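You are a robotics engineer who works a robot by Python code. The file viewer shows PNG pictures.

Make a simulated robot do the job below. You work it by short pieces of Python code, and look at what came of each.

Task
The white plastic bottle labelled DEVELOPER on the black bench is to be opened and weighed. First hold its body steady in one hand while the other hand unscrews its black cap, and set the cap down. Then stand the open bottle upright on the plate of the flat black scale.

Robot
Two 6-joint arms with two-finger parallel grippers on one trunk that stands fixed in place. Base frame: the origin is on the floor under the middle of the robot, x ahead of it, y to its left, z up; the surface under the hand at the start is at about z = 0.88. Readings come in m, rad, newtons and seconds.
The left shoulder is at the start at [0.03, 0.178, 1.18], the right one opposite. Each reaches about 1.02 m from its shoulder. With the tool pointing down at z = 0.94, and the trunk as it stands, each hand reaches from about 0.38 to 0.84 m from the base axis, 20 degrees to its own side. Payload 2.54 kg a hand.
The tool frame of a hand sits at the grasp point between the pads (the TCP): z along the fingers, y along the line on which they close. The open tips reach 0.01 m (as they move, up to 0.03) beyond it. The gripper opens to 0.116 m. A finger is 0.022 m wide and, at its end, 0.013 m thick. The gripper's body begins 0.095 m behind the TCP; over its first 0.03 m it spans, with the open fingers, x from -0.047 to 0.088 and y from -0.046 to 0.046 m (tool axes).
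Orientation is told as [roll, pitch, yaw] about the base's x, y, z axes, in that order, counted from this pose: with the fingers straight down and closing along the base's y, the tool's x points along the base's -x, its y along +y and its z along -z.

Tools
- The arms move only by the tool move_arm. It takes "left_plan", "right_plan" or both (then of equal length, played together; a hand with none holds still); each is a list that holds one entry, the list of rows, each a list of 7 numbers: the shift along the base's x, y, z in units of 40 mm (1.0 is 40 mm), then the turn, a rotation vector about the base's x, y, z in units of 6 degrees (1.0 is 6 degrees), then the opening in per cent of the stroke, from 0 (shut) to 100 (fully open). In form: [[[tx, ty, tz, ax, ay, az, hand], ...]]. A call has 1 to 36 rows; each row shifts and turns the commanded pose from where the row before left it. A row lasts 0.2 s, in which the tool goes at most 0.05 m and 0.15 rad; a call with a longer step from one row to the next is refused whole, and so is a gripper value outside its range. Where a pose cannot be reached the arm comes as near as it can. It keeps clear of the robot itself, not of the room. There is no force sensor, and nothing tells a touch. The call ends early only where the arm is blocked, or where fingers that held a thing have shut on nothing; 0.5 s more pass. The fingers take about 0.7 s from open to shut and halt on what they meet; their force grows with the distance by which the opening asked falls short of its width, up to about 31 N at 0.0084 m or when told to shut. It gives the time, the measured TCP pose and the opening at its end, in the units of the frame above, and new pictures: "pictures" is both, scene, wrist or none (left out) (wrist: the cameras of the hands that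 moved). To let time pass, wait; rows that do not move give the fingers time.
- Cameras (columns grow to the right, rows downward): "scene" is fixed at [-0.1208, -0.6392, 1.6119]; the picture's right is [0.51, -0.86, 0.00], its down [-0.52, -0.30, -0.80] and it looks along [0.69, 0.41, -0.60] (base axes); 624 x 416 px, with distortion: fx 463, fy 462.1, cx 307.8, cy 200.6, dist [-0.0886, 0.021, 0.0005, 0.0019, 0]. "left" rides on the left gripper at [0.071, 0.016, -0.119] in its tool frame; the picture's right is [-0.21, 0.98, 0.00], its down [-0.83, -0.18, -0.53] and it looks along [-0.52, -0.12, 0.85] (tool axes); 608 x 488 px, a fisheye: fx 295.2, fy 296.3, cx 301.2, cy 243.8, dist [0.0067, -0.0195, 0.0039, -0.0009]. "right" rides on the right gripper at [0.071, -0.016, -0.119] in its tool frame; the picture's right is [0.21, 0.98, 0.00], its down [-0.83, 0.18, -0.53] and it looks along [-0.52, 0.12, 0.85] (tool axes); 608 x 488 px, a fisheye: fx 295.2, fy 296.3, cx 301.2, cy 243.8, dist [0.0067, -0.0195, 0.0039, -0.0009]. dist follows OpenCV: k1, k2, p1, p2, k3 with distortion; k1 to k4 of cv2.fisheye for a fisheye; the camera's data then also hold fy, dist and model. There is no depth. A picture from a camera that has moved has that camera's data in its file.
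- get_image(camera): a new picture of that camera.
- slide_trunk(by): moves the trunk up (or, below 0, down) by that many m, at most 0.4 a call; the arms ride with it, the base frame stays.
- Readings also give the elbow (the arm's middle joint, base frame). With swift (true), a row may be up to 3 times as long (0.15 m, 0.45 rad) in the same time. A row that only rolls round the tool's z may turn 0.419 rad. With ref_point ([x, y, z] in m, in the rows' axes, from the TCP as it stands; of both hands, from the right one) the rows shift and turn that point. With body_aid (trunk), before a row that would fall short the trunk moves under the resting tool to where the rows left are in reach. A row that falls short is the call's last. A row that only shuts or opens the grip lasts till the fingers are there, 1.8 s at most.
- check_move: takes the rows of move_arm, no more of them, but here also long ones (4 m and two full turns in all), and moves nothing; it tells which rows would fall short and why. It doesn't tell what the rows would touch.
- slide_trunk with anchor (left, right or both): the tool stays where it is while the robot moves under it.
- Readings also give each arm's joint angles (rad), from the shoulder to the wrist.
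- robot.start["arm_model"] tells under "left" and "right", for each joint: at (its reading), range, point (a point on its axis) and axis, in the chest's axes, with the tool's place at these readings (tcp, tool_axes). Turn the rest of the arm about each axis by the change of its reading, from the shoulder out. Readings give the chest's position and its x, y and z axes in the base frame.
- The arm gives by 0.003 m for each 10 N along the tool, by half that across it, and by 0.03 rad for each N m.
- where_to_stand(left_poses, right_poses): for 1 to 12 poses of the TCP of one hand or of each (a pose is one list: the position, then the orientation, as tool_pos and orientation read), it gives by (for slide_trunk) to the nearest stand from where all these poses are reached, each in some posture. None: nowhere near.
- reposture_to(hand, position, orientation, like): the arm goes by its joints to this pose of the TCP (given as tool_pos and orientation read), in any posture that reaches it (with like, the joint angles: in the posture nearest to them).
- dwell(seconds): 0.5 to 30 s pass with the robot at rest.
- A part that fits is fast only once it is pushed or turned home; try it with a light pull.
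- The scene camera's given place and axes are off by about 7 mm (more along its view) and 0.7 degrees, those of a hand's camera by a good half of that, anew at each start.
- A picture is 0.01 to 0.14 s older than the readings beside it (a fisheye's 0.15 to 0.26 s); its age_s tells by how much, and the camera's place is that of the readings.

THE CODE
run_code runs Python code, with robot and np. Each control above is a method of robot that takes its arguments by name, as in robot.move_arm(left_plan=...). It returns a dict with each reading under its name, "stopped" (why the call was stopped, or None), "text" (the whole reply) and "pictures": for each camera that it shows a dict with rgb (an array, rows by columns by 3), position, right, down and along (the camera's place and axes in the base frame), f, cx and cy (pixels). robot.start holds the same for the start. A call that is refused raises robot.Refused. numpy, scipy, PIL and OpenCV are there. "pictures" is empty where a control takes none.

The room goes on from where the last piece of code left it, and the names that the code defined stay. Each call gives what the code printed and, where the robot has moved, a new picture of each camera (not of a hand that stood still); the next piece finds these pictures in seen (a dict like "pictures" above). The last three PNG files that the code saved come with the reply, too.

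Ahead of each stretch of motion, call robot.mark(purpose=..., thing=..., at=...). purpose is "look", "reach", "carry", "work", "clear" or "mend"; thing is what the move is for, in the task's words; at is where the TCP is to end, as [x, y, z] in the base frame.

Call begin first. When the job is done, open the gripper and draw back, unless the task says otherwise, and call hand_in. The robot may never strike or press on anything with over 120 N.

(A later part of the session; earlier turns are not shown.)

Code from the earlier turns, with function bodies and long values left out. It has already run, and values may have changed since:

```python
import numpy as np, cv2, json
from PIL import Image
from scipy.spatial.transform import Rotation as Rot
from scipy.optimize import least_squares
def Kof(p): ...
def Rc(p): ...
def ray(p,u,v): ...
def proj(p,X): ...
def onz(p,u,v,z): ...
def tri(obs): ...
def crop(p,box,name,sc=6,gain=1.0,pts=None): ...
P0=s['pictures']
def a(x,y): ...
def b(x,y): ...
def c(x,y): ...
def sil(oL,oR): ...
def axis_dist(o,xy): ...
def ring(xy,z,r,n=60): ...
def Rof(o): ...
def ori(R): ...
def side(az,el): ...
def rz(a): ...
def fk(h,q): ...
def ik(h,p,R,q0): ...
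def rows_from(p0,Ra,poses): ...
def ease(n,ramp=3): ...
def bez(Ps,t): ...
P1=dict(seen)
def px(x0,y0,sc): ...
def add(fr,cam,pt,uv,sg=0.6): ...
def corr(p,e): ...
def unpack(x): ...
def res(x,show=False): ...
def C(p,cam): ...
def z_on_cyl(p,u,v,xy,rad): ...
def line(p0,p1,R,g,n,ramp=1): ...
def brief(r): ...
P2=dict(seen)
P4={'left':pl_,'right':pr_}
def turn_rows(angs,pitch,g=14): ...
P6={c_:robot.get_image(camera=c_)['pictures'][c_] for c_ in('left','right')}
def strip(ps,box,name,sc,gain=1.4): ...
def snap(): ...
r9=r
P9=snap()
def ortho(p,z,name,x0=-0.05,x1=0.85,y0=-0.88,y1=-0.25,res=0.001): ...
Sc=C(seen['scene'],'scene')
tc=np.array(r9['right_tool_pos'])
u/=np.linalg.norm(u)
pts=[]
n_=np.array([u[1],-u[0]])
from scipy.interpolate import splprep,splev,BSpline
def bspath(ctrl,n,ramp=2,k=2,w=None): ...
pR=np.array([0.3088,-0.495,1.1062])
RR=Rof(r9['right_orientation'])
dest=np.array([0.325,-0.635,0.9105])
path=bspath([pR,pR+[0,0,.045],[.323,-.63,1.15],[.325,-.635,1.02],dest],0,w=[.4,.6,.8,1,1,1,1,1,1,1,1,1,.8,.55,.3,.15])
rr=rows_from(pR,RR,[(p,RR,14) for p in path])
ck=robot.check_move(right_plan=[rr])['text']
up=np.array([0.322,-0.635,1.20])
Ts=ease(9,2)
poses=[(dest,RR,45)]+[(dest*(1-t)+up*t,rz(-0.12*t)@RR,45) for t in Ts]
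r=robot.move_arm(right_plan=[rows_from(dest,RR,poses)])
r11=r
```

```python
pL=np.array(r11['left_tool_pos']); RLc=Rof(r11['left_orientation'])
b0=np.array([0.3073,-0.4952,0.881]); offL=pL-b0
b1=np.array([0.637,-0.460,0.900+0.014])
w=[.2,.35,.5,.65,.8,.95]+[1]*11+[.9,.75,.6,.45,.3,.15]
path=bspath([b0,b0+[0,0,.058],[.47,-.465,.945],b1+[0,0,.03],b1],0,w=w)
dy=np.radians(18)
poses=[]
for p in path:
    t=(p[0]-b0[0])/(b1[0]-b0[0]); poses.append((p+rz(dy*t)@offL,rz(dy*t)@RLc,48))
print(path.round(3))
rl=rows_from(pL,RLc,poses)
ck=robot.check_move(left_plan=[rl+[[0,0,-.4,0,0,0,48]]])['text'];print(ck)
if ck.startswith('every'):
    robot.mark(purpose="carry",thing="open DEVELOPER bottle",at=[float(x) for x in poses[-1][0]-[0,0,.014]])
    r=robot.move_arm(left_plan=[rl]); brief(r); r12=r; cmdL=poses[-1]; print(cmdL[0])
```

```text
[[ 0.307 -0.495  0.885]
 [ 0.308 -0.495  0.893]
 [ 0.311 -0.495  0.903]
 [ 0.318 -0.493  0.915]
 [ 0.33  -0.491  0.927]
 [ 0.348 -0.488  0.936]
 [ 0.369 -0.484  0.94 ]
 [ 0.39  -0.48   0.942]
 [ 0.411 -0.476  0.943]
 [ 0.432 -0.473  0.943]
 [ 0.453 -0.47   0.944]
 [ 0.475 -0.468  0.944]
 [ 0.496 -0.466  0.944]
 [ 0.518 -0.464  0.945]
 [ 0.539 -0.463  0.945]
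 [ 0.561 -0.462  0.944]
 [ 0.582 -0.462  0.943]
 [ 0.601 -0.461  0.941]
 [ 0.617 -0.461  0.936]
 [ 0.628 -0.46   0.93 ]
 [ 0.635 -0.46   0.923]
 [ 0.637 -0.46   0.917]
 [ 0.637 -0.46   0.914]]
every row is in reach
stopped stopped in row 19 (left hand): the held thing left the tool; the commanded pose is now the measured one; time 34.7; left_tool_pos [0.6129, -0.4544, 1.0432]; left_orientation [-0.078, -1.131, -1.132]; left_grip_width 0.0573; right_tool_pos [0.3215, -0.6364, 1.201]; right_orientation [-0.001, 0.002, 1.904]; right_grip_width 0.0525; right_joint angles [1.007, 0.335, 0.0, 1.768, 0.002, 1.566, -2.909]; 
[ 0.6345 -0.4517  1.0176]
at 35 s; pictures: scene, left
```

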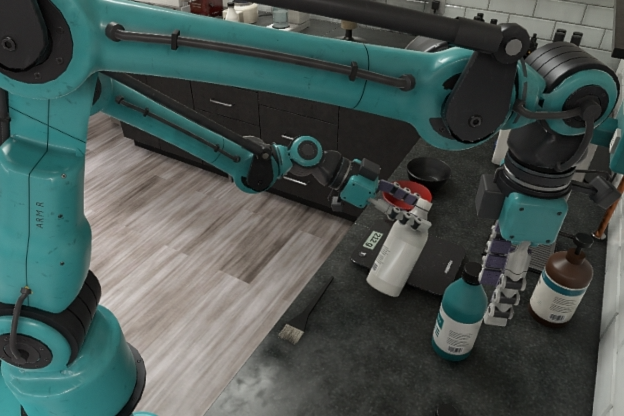

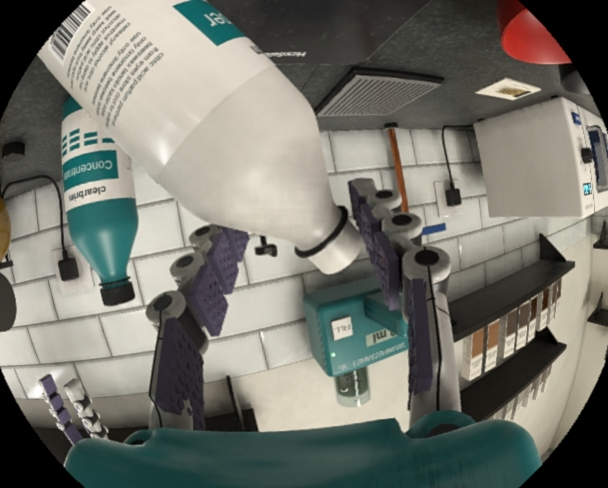

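```python
print(r12['text'])
P12={c_:robot.get_image(camera=c_)['pictures'][c_] for c_ in('left','right','scene')}
crop(P12['scene'],(320,150,480,320),'a.png',7,1.5)
crop(P12['left'],(20,0,480,340),'b.png',3,1.4)
crop(P12['right'],(0,60,200,280),'c.png',5,1.4)
```

```text
time: 34.7
left_tool_pos: [0.6129, -0.4544, 1.0432]
left_orientation: [-0.078, -1.131, -1.132]
left_grip_width: 0.0573
left_joint angles: [-0.696, 1.042, 0.0, 2.267, 0.822, 0.667, -0.904]
left_elbow: [0.263, -0.0202, 1.3604]
right_tool_pos: [0.3215, -0.6364, 1.201]
right_orientation: [-0.001, 0.002, 1.904]
right_grip_width: 0.0525
right_joint angles: [1.007, 0.335, 0.0, 1.768, 0.002, 1.566, -2.909]
right_elbow: [0.0905, -0.2777, 1.5146]
left joints allow a turn about the tool's z of: [2.094, -3.84]
trunk travel left (down, up): [-0.228, 0.312]
chest position: [0.0026, -0.003, 1.1775]
chest axes: [[1.0, 0.0001, -0.0025], [-0.0001, 1.0, 0.0028], [0.0025, -0.0028, 1.0]]
stopped in row 19 (left hand): the held thing left the tool; the commanded pose is now the measured one
at 35 s; pictures: a.png, b.png, c.png
```

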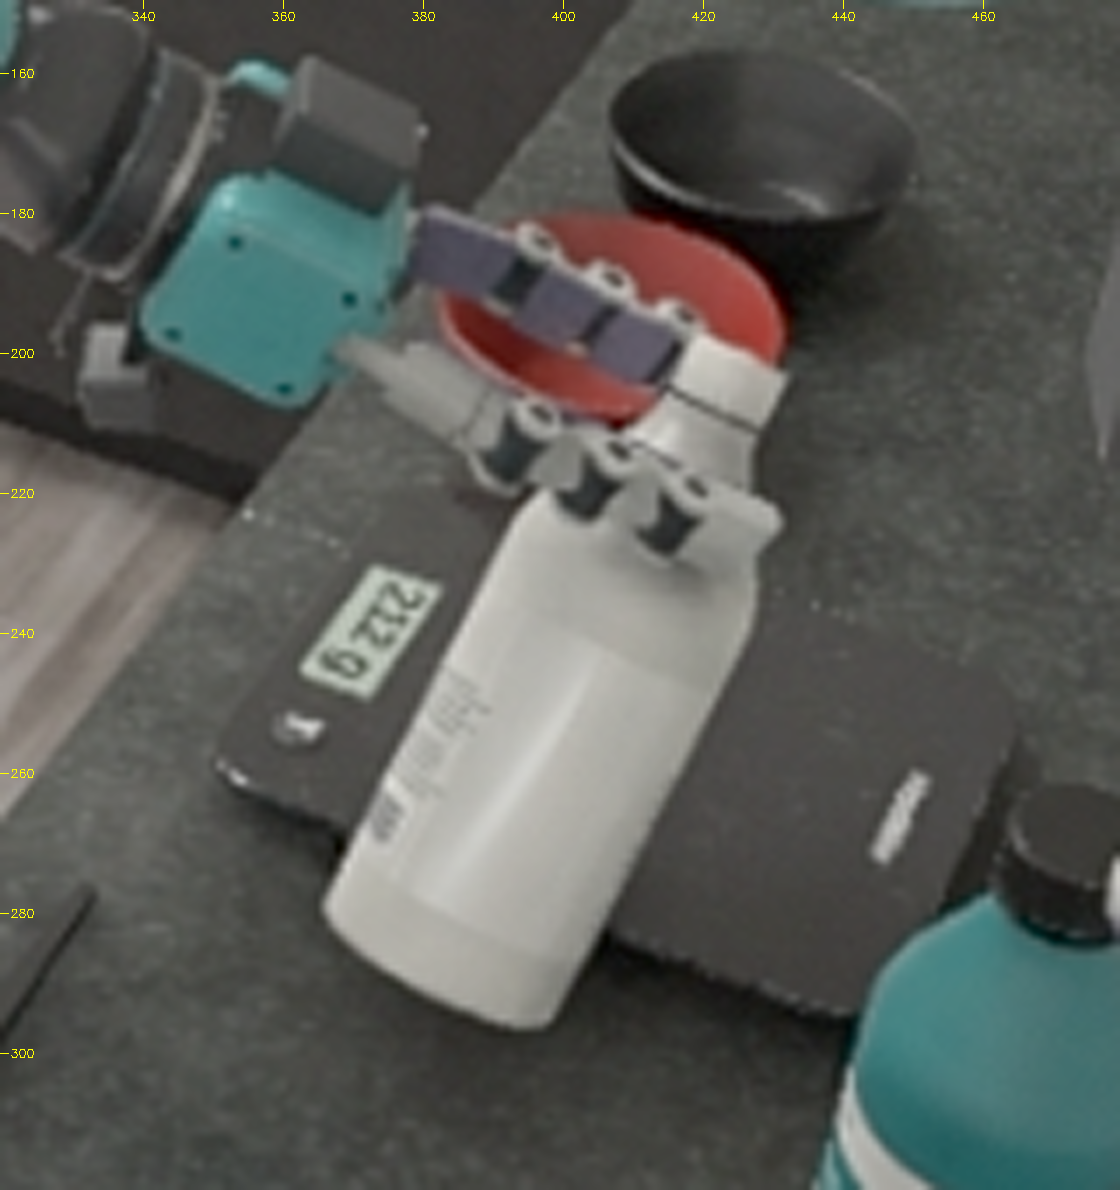

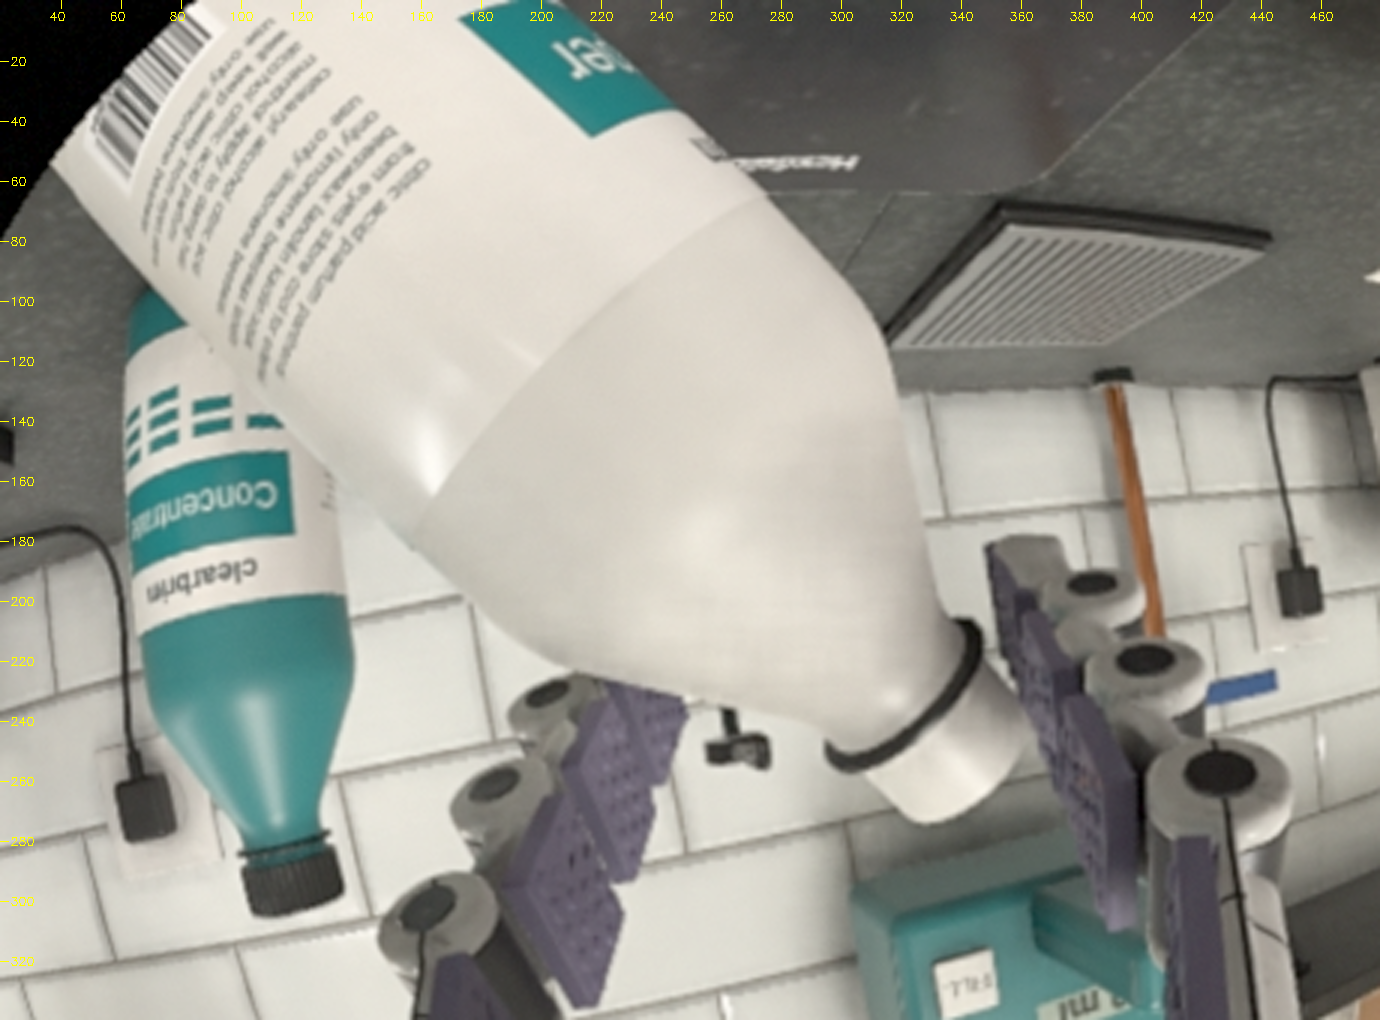

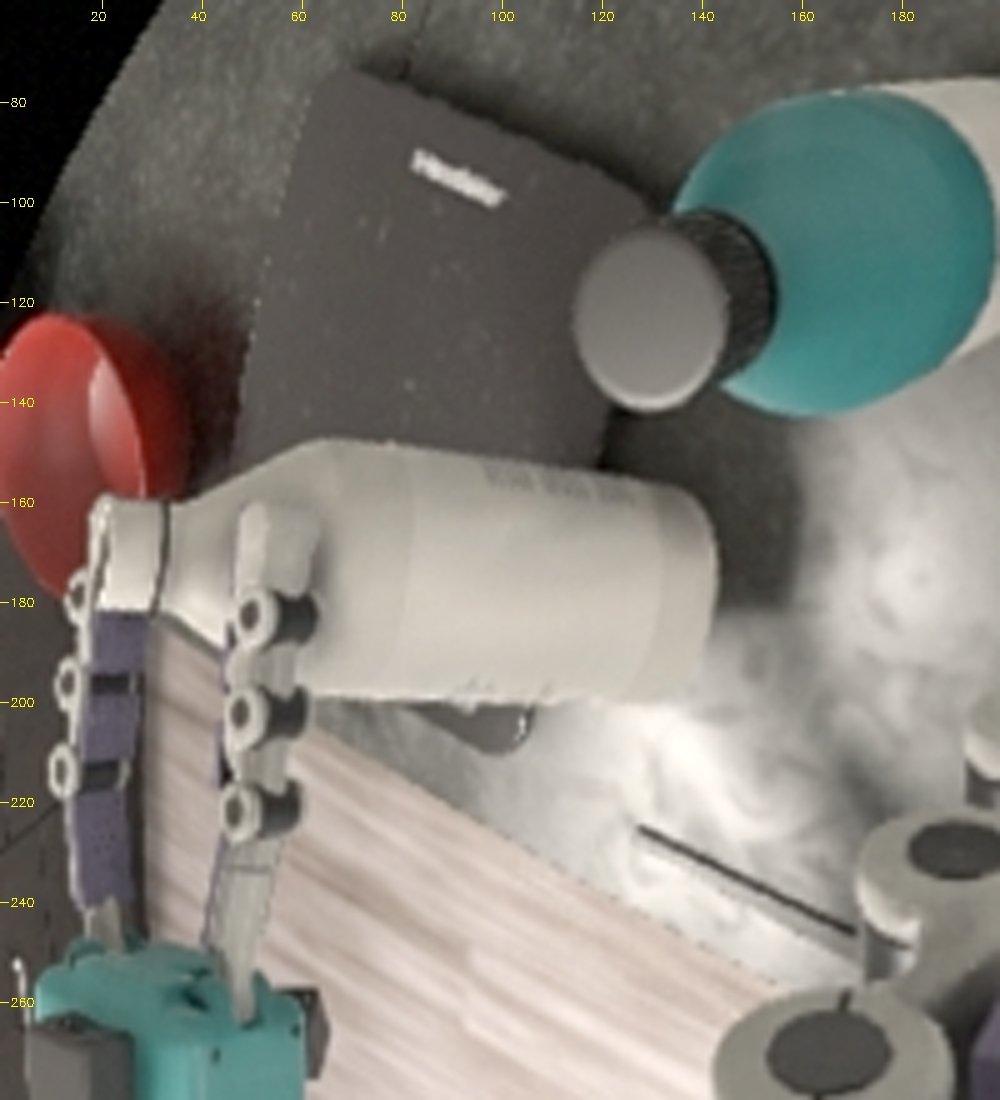

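```python
# bottle profile from the upright left-camera picture
Lc2=C(P2['left'],'left'); f2=px(150,0,3)
for pr2 in [((128,170),(535,90)),((160,480),(615,410)),((210,700),(662,640)),((240,860),(684,830)),((262,930),(680,880)),((290,968),(668,925)),((360,1030),(640,990)),((420,1090),(612,1050))]:
    print([axis_dist((Lc2,*f2(*o)),np.array([.3066,-.4952])) for o in pr2])
prof=np.array([(0,.035),(.003,.0365),(.125,.0365),(.132,.0355),(.140,.032),(.170,.0165),(.177,.0147),(.197,.0147)])
hs=np.unique(np.r_[prof[:,0],np.linspace(0,.197,80)]); rs=np.interp(hs,prof[:,0],prof[:,1])
def sil_d(o,d,b_,ax):
    # signed miss distance of ray to solid of revolution
    t=np.linspace(0,1,241); tc_=(b_+ax*.1-o)@d; Pp=o+np.outer(tc_+(t-.5)*.24,d); v=Pp-b_; h=v@ax; rr_=np.linalg.norm(v-np.outer(h,ax),axis=1)
    return np.min(np.maximum.reduce([rr_-np.interp(h,prof[:,0],prof[:,1]),-h,h-.197]))
def fit_bottle(sils,x0):
    rays=[ray(*o) for o in sils]
    def f(x):
        ax=np.r_[x[3:5],1];ax/=np.linalg.norm(ax); return np.array([sil_d(o,d,x[:3],ax) for o,d in rays])
    so=least_squares(f,x0,diff_step=None,x_scale=[.01,.01,.01,.1,.1],loss='soft_l1',f_scale=.001); ax=np.r_[so.x[3:5],1];ax/=np.linalg.norm(ax)
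    return so.x[:3],ax,so.fun
Sc,Lc,Rc_=[C(P12[k],k) for k in('scene','left','right')]
fs=px(320,150,7);fL=px(20,0,3);fR=px(0,60,5)
sils=[(Sc,*fs(*o)) for o in[(324,908),(380,790),(440,665),(510,522),(755,610),(700,730),(610,925),(555,1015),(500,1025),(420,995),(350,950),(787,377),(757,440),(695,335),(740,348)]]
sils+=[(Lc,*fL(*o)) for o in[(60,175),(165,300),(280,425),(415,550),(520,645),(700,698),(800,725),(905,812),(1000,785),(1025,715),(930,570),(905,430),(860,300),(765,195),(670,105),(565,5)]]
sils+=[(Rc_,*fR(*o)) for o in[(110,495),(200,497),(330,438),(500,458),(660,484),(716,570),(400,698),(560,702),(200,635)]]
bb,ax,fun=fit_bottle(sils,[.51,-.44,.9,.7,0])
print(bb,ax,np.degrees(np.arccos(ax[2])),np.degrees(np.arctan2(ax[1],ax[0])),(fun*1000).round(1))
def rings(bb,ax,hl=(0,.06,.125,.155,.179,.197)):
    e1=np.cross(ax,[0,1,0]);e1/=np.linalg.norm(e1);e2=np.cross(ax,e1);t=np.linspace(0,6.283,48)
    return np.vstack([bb+ax*h+np.interp(h,prof[:,0],prof[:,1])*(np.outer(np.cos(t),e1)+np.outer(np.sin(t),e2)) for h in hl])
RG=rings(bb,ax); print('lowest',RG[np.argmin(RG[:,2])])
Rt=Rof(r12['left_orientation']);tc=np.array(r12['left_tool_pos'])
for h in(.125,.15,.179,.197): print(h,bb+ax*h,Rt.T@(bb+ax*h-tc))
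print('axis in tool',Rt.T@ax)
M=(rings(bb,ax,(.197,))-tc)@Rt; print('mouth contact',M[np.argmax(M[:,1])])
print('scale',[onz(Sc,*fs(*o),.9) for o in[(375,565),(443,585),(370,698),(302,670),(900,817),(218,765)]])
crop(P12['scene'],(320,150,480,320),'a.png',7,1.5,proj(Sc,RG))
crop(P12['left'],(20,0,480,340),'b.png',3,1.4,proj(Lc,RG))
crop(P12['right'],(0,60,200,280),'c.png',5,1.4,proj(Rc_,RG))
```

```text
[(0.8837, -0.0347), (0.8839, 0.0373)]
[(0.9407, -0.0357), (0.9437, 0.0369)]
[(0.9753, -0.0343), (0.9795, 0.0371)]
[(1.0003, -0.0351), (1.0093, 0.0358)]
[(1.0121, -0.0344), (1.0175, 0.0341)]
[(1.0195, -0.0316), (1.025, 0.0312)]
[(1.0337, -0.0229), (1.0363, 0.0251)]
[(1.0481, -0.0154), (1.0474, 0.0189)]
[ 0.5184 -0.4384  0.9004] [ 0.6002 -0.1401  0.7875] 38.048495250098426 -13.143587756451826 [ 0.7  0.5  1.1  1.6  0.4 -0.3  2.1 -0.1  0.4  1.2  1.1  1.1 -0.7  0.7
  2.8 -0.4 -0.   0.2 -0.8 -0.7 -1.6 -1.5 -1.3 -0.6 -1.4 -1.9 -0.8 -0.6
 -0.6 -1.  -0.5  1.5 -0.1  0.2  0.1 -0.3 -3.5 -0.6 -1.1  1.4]
lowest [ 0.5451 -0.4453  0.8788]
0.125 [ 0.5934 -0.4559  0.9989] [ 0.0431 -0.0172  0.014 ]
0.15 [ 0.6084 -0.4594  1.0185] [ 0.0212 -0.0052  0.0133]
0.179 [ 0.6258 -0.4635  1.0414] [-0.0042  0.0088  0.0125]
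0.197 [ 0.6366 -0.466   1.0556] [-0.0199  0.0175  0.0121]
axis in tool [-0.8751  0.4831 -0.0275]
mouth contact [-0.0129  0.0304  0.013 ]
scale [array([ 0.6759, -0.3497,  0.9   ]), array([ 0.6778, -0.3735,  0.9   ]), array([ 0.615 , -0.3749,  0.9   ]), array([ 0.6162, -0.3505,  0.9   ]), array([ 0.6471, -0.5384,  0.9   ]), array([ 0.5632, -0.3463,  0.9   ])]
at 35 s; pictures: a.png, b.png, c.png
```

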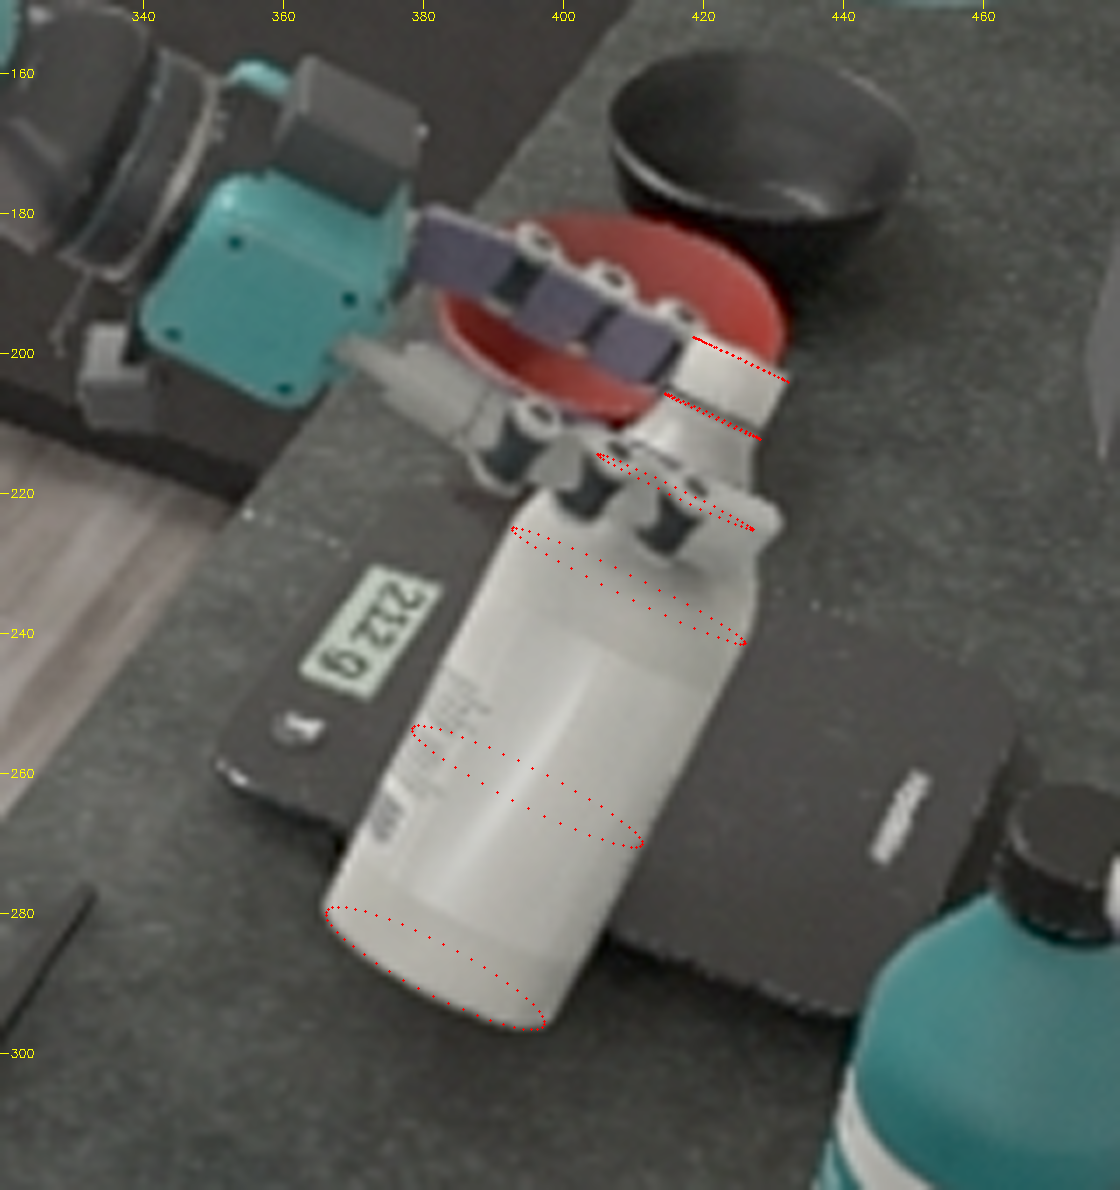

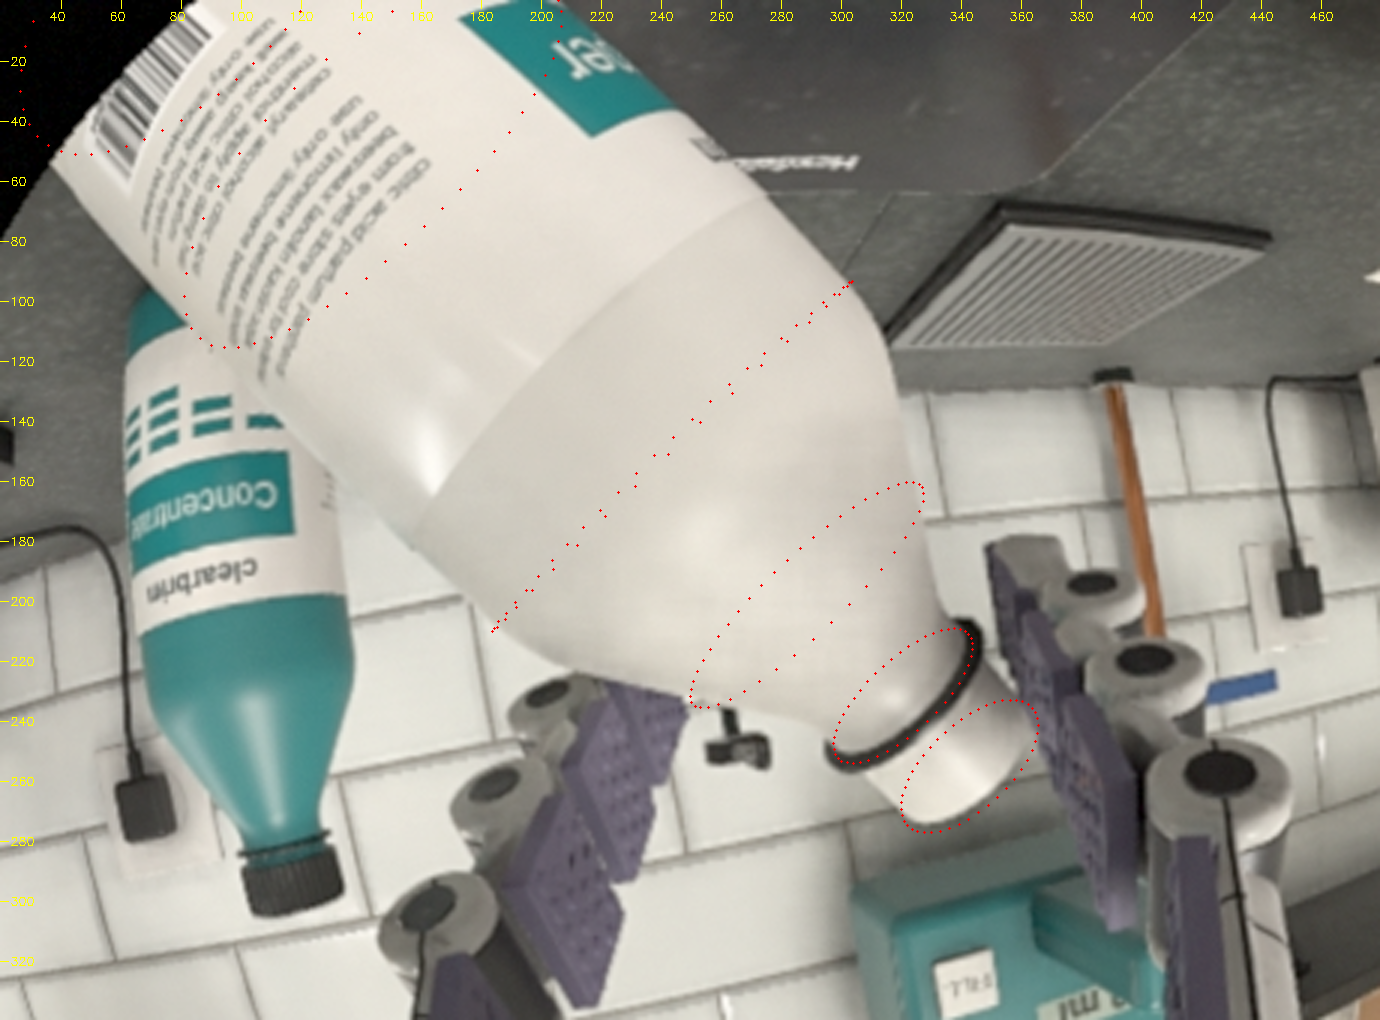

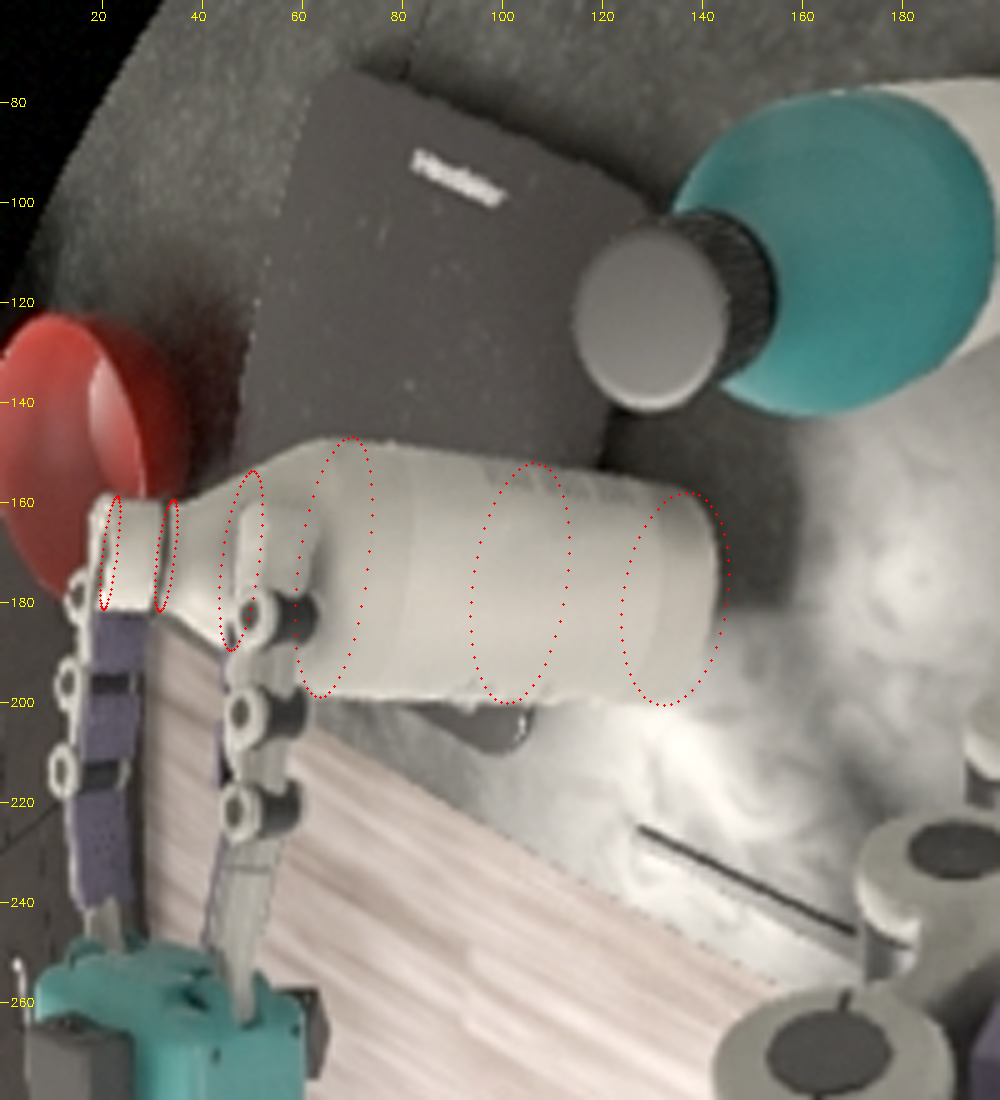

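```python
piv=np.array([0.5455,-0.4453,0.8805])
k=np.cross(ax,[0,0,1]);k/=np.linalg.norm(k)
pL=np.array(r12['left_tool_pos']);RLc=Rof(r12['left_orientation'])
def swing(deg): 
    Q=Rot.from_rotvec(k*np.radians(deg)).as_matrix(); return (piv+Q@(pL-piv),Q@RLc,48)
full=[swing(38*t) for t in ease(16,2)]
print(full[-1][0],ori(full[-1][1]))
ck=robot.check_move(left_plan=[rows_from(pL,RLc,full)])['text'];print(ck)
poses=[swing(30*t) for t in ease(12,2)]
if ck.startswith('every'):
    robot.mark(purpose="mend",thing="open DEVELOPER bottle",at=[float(x) for x in full[-1][0]])
    r=robot.move_arm(left_plan=[rows_from(pL,RLc,poses)]); brief(r); r13=r; print(poses[-1][0],ori(poses[-1][1]))
    P13={c_:robot.get_image(camera=c_)['pictures'][c_] for c_ in('left','right','scene')}
    Q=Rot.from_rotvec(k*np.radians(30)).as_matrix(); RG=rings(piv+Q@(bb-piv),Q@ax)
    crop(P13['scene'],(300,150,480,320),'a.png',7,1.5,proj(C(P13['scene'],'scene'),RG))
    crop(P13['left'],(20,0,480,340),'b.png',3,1.4,proj(C(P13['left'],'left'),RG))
    crop(P13['right'],(0,60,200,280),'c.png',5,1.4,proj(C(P13['right'],'right'),RG))
```

```text
[ 0.5014 -0.4284  1.0504] [ 1.5128 -1.0663 -2.6076]
every row is in reach
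stopped stopped in row 6 (left hand): the held thing left the tool; the commanded pose is now the measured one; time 36.6; left_tool_pos [0.5707, -0.4432, 1.0529]; left_orientation [0.553, -1.225, -1.72]; left_grip_width 0.0558; right_tool_pos [0.3211, -0.6364, 1.2011]; right_orientation [-0.001, 0.002, 1.904]; right_grip_width 0.0525; right_joint angles [1.007, 0.335, 0.0, 1.768, 0.002, 1.566, -2.909]; 
[ 0.5248 -0.4338  1.0553] [ 1.2712 -1.1568 -2.3906]
at 37 s; pictures: scene, left, a.png, b.png, c.png
```

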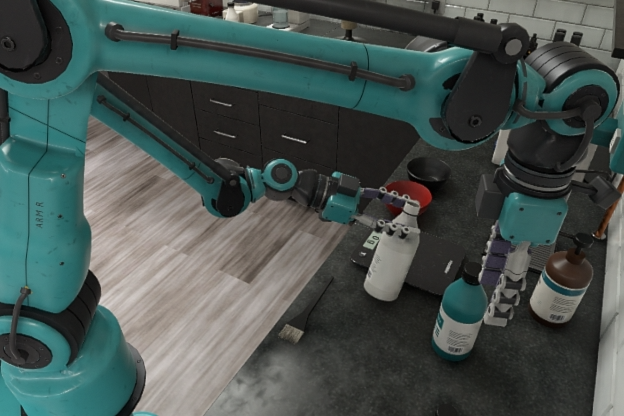

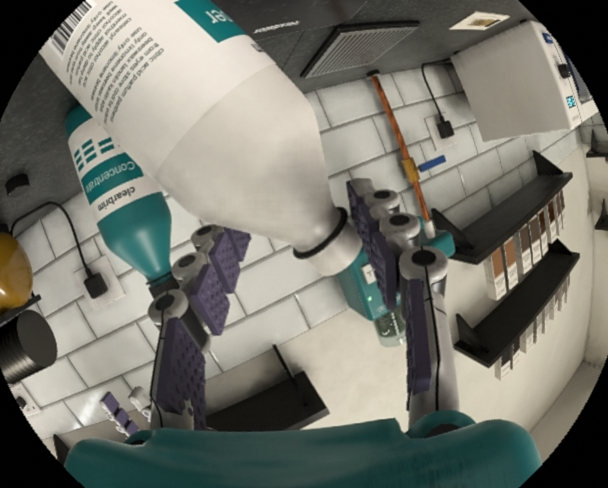

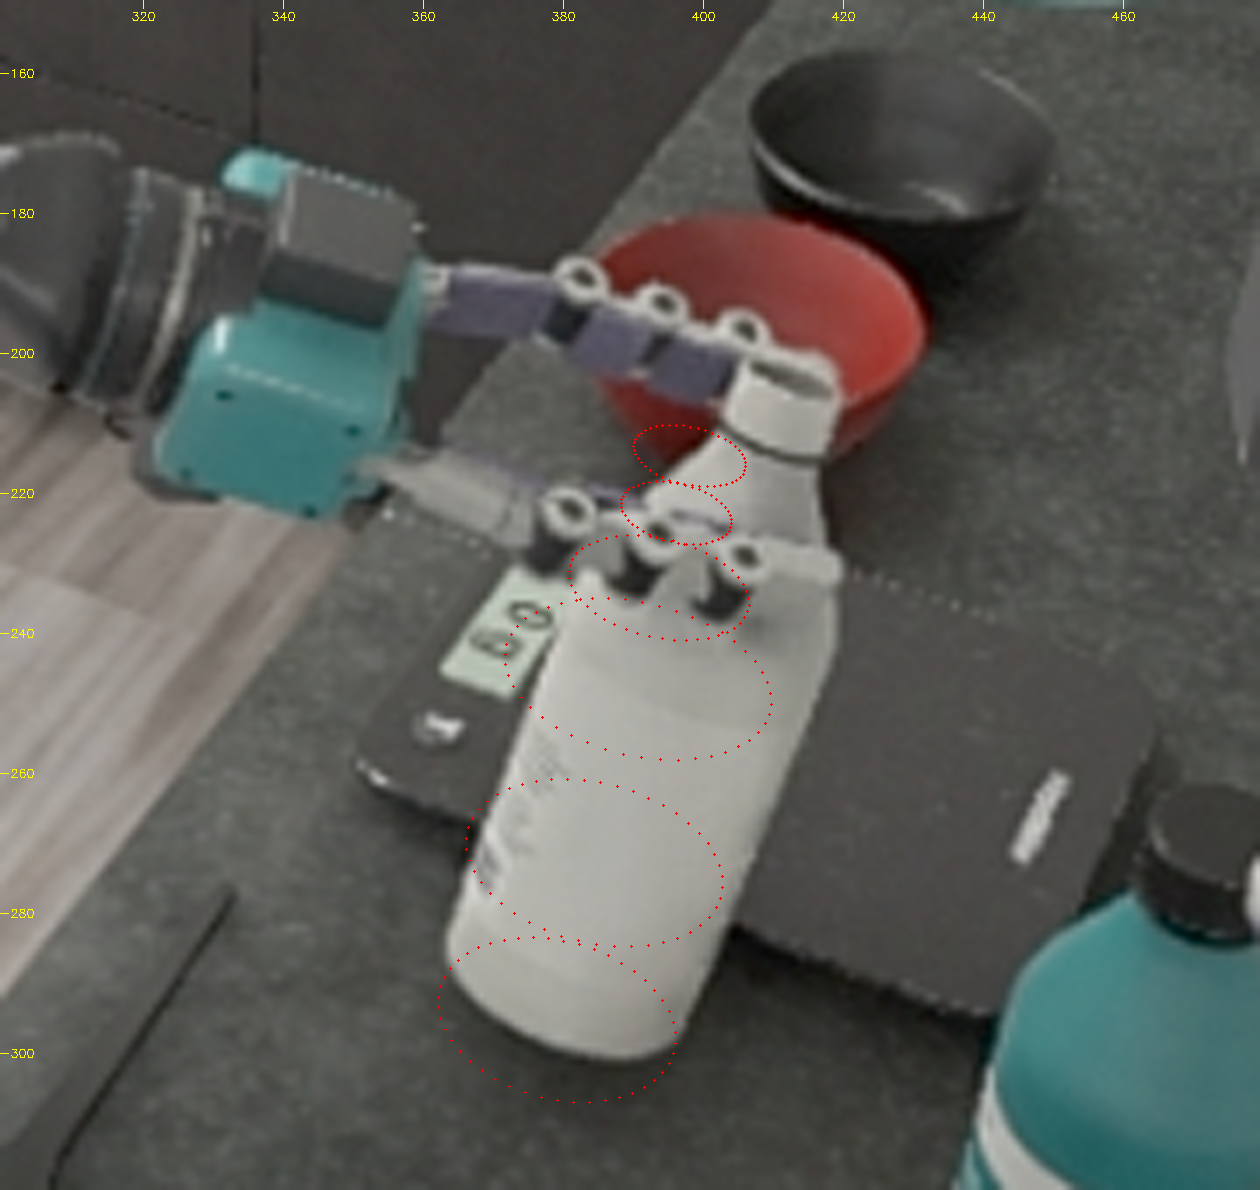

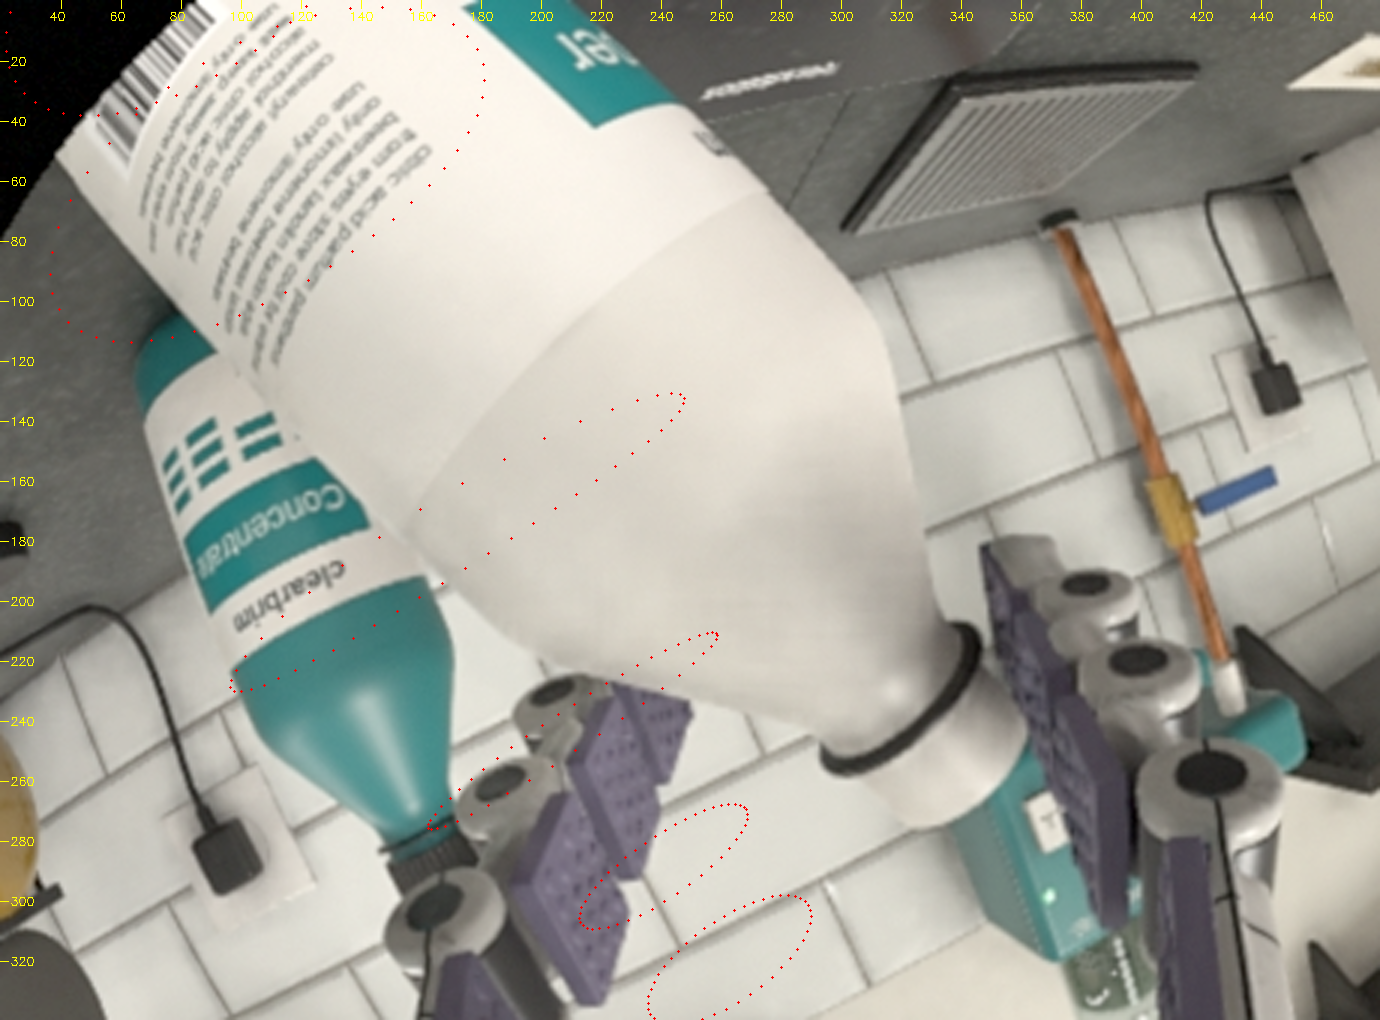

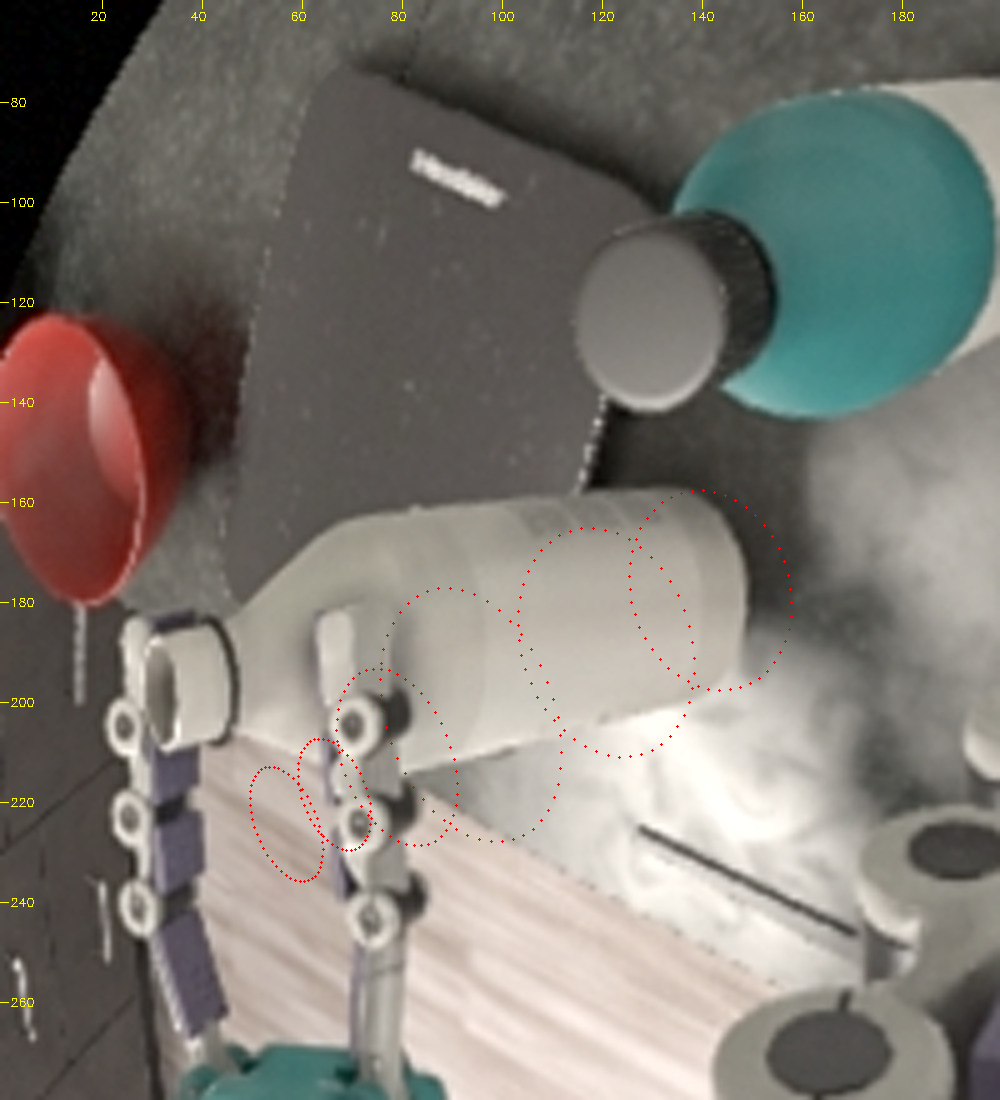

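```python
pc=np.array(r13['left_tool_pos']);Rcur=Rof(r13['left_orientation'])
rv=Rot.from_matrix(Rcur@RLc.T).as_rotvec(); print(np.degrees(rv@k),np.degrees(rv-k*(rv@k)))
fs=px(300,150,7)
Sc,Lc,Rc_=[C(P13[k_],k_) for k_ in('scene','left','right')]
sils=[(Sc,*fs(*o)) for o in[(446,945),(480,820),(520,695),(560,600),(836,650),(790,780),(737,925),(683,1040),(620,1060),(530,1040),(470,995),(838,410),(735,370)]]
sils+=[(Lc,*fL(*o)) for o in[(60,170),(175,312),(290,440),(425,570),(520,645),(690,700),(800,725),(905,815),(1000,785),(1025,715),(930,570),(905,430),(860,292),(770,195),(675,105),(565,5)]]
sils+=[(Rc_,*fR(*o)) for o in[(250,600),(350,520),(500,498),(660,487),(747,600),(450,762),(650,715),(290,745),(180,750)]]
bb2,ax2,fun=fit_bottle(sils,[.51,-.44,.9,.4,0])
tilt=np.degrees(np.arccos(ax2[2]));RG=rings(bb2,ax2)
print(bb2,ax2,tilt,np.degrees(np.arctan2(ax2[1],ax2[0])),RG[np.argmin(RG[:,2])],np.abs(fun).max())
```

```text
14.578488503977105 [ 0.206  -0.0481 -0.0936]
[ 0.5144 -0.4379  0.8914] [ 0.3852 -0.0818  0.9192] 23.192774049351335 -11.981841378775828 [ 0.5458 -0.4449  0.8776] 0.005004205920748468
at 37 s; pictures: none, as the robot has not moved
```

```python
k=np.cross(ax2,[0,0,1]);k/=np.linalg.norm(k); pL=pc;RLc=Rcur
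w=np.array([.5,.8,1,1,1,1,1,1,.8,.6,.4,.2]); poses=[swing(23.2*t) for t in np.cumsum(w)/w.sum()]
robot.mark(purpose="mend",thing="open DEVELOPER bottle",at=[float(x) for x in poses[-1][0]])
r=robot.move_arm(left_plan=[rows_from(pL,RLc,poses)]); brief(r); r14=r; print(poses[-1][0],ori(poses[-1][1]))
P14={c_:robot.get_image(camera=c_)['pictures'][c_] for c_ in('left','right','scene')}
Q=Rot.from_rotvec(k*np.radians(23.2)).as_matrix(); RG=rings(piv+Q@(bb2-piv),Q@ax2); print(piv+Q@(bb2-piv))
crop(P14['scene'],(300,150,480,320),'a.png',7,1.5,proj(C(P14['scene'],'scene'),RG))
crop(P14['left'],(20,0,480,340),'b.png',3,1.4,proj(C(P14['left'],'left'),RG))
crop(P14['right'],(20,100,220,320),'c.png',5,1.4,proj(C(P14['right'],'right'),RG))
```

```text
stopped None; time 39.5; left_tool_pos [0.5012, -0.4293, 1.0504]; left_orientation [1.502, -1.07, -2.591]; left_grip_width 0.0559; right_tool_pos [0.3206, -0.6353, 1.2004]; right_orientation [-0.001, 0.002, 1.904]; right_grip_width 0.0525; right_joint angles [1.007, 0.337, 0.0, 1.768, 0.002, 1.566, -2.908]; 
[ 0.5023 -0.4287  1.0485] [ 1.4894 -1.0608 -2.5851]
[ 0.5127 -0.4376  0.8779]
at 39 s; pictures: scene, left, a.png, b.png, c.png
```

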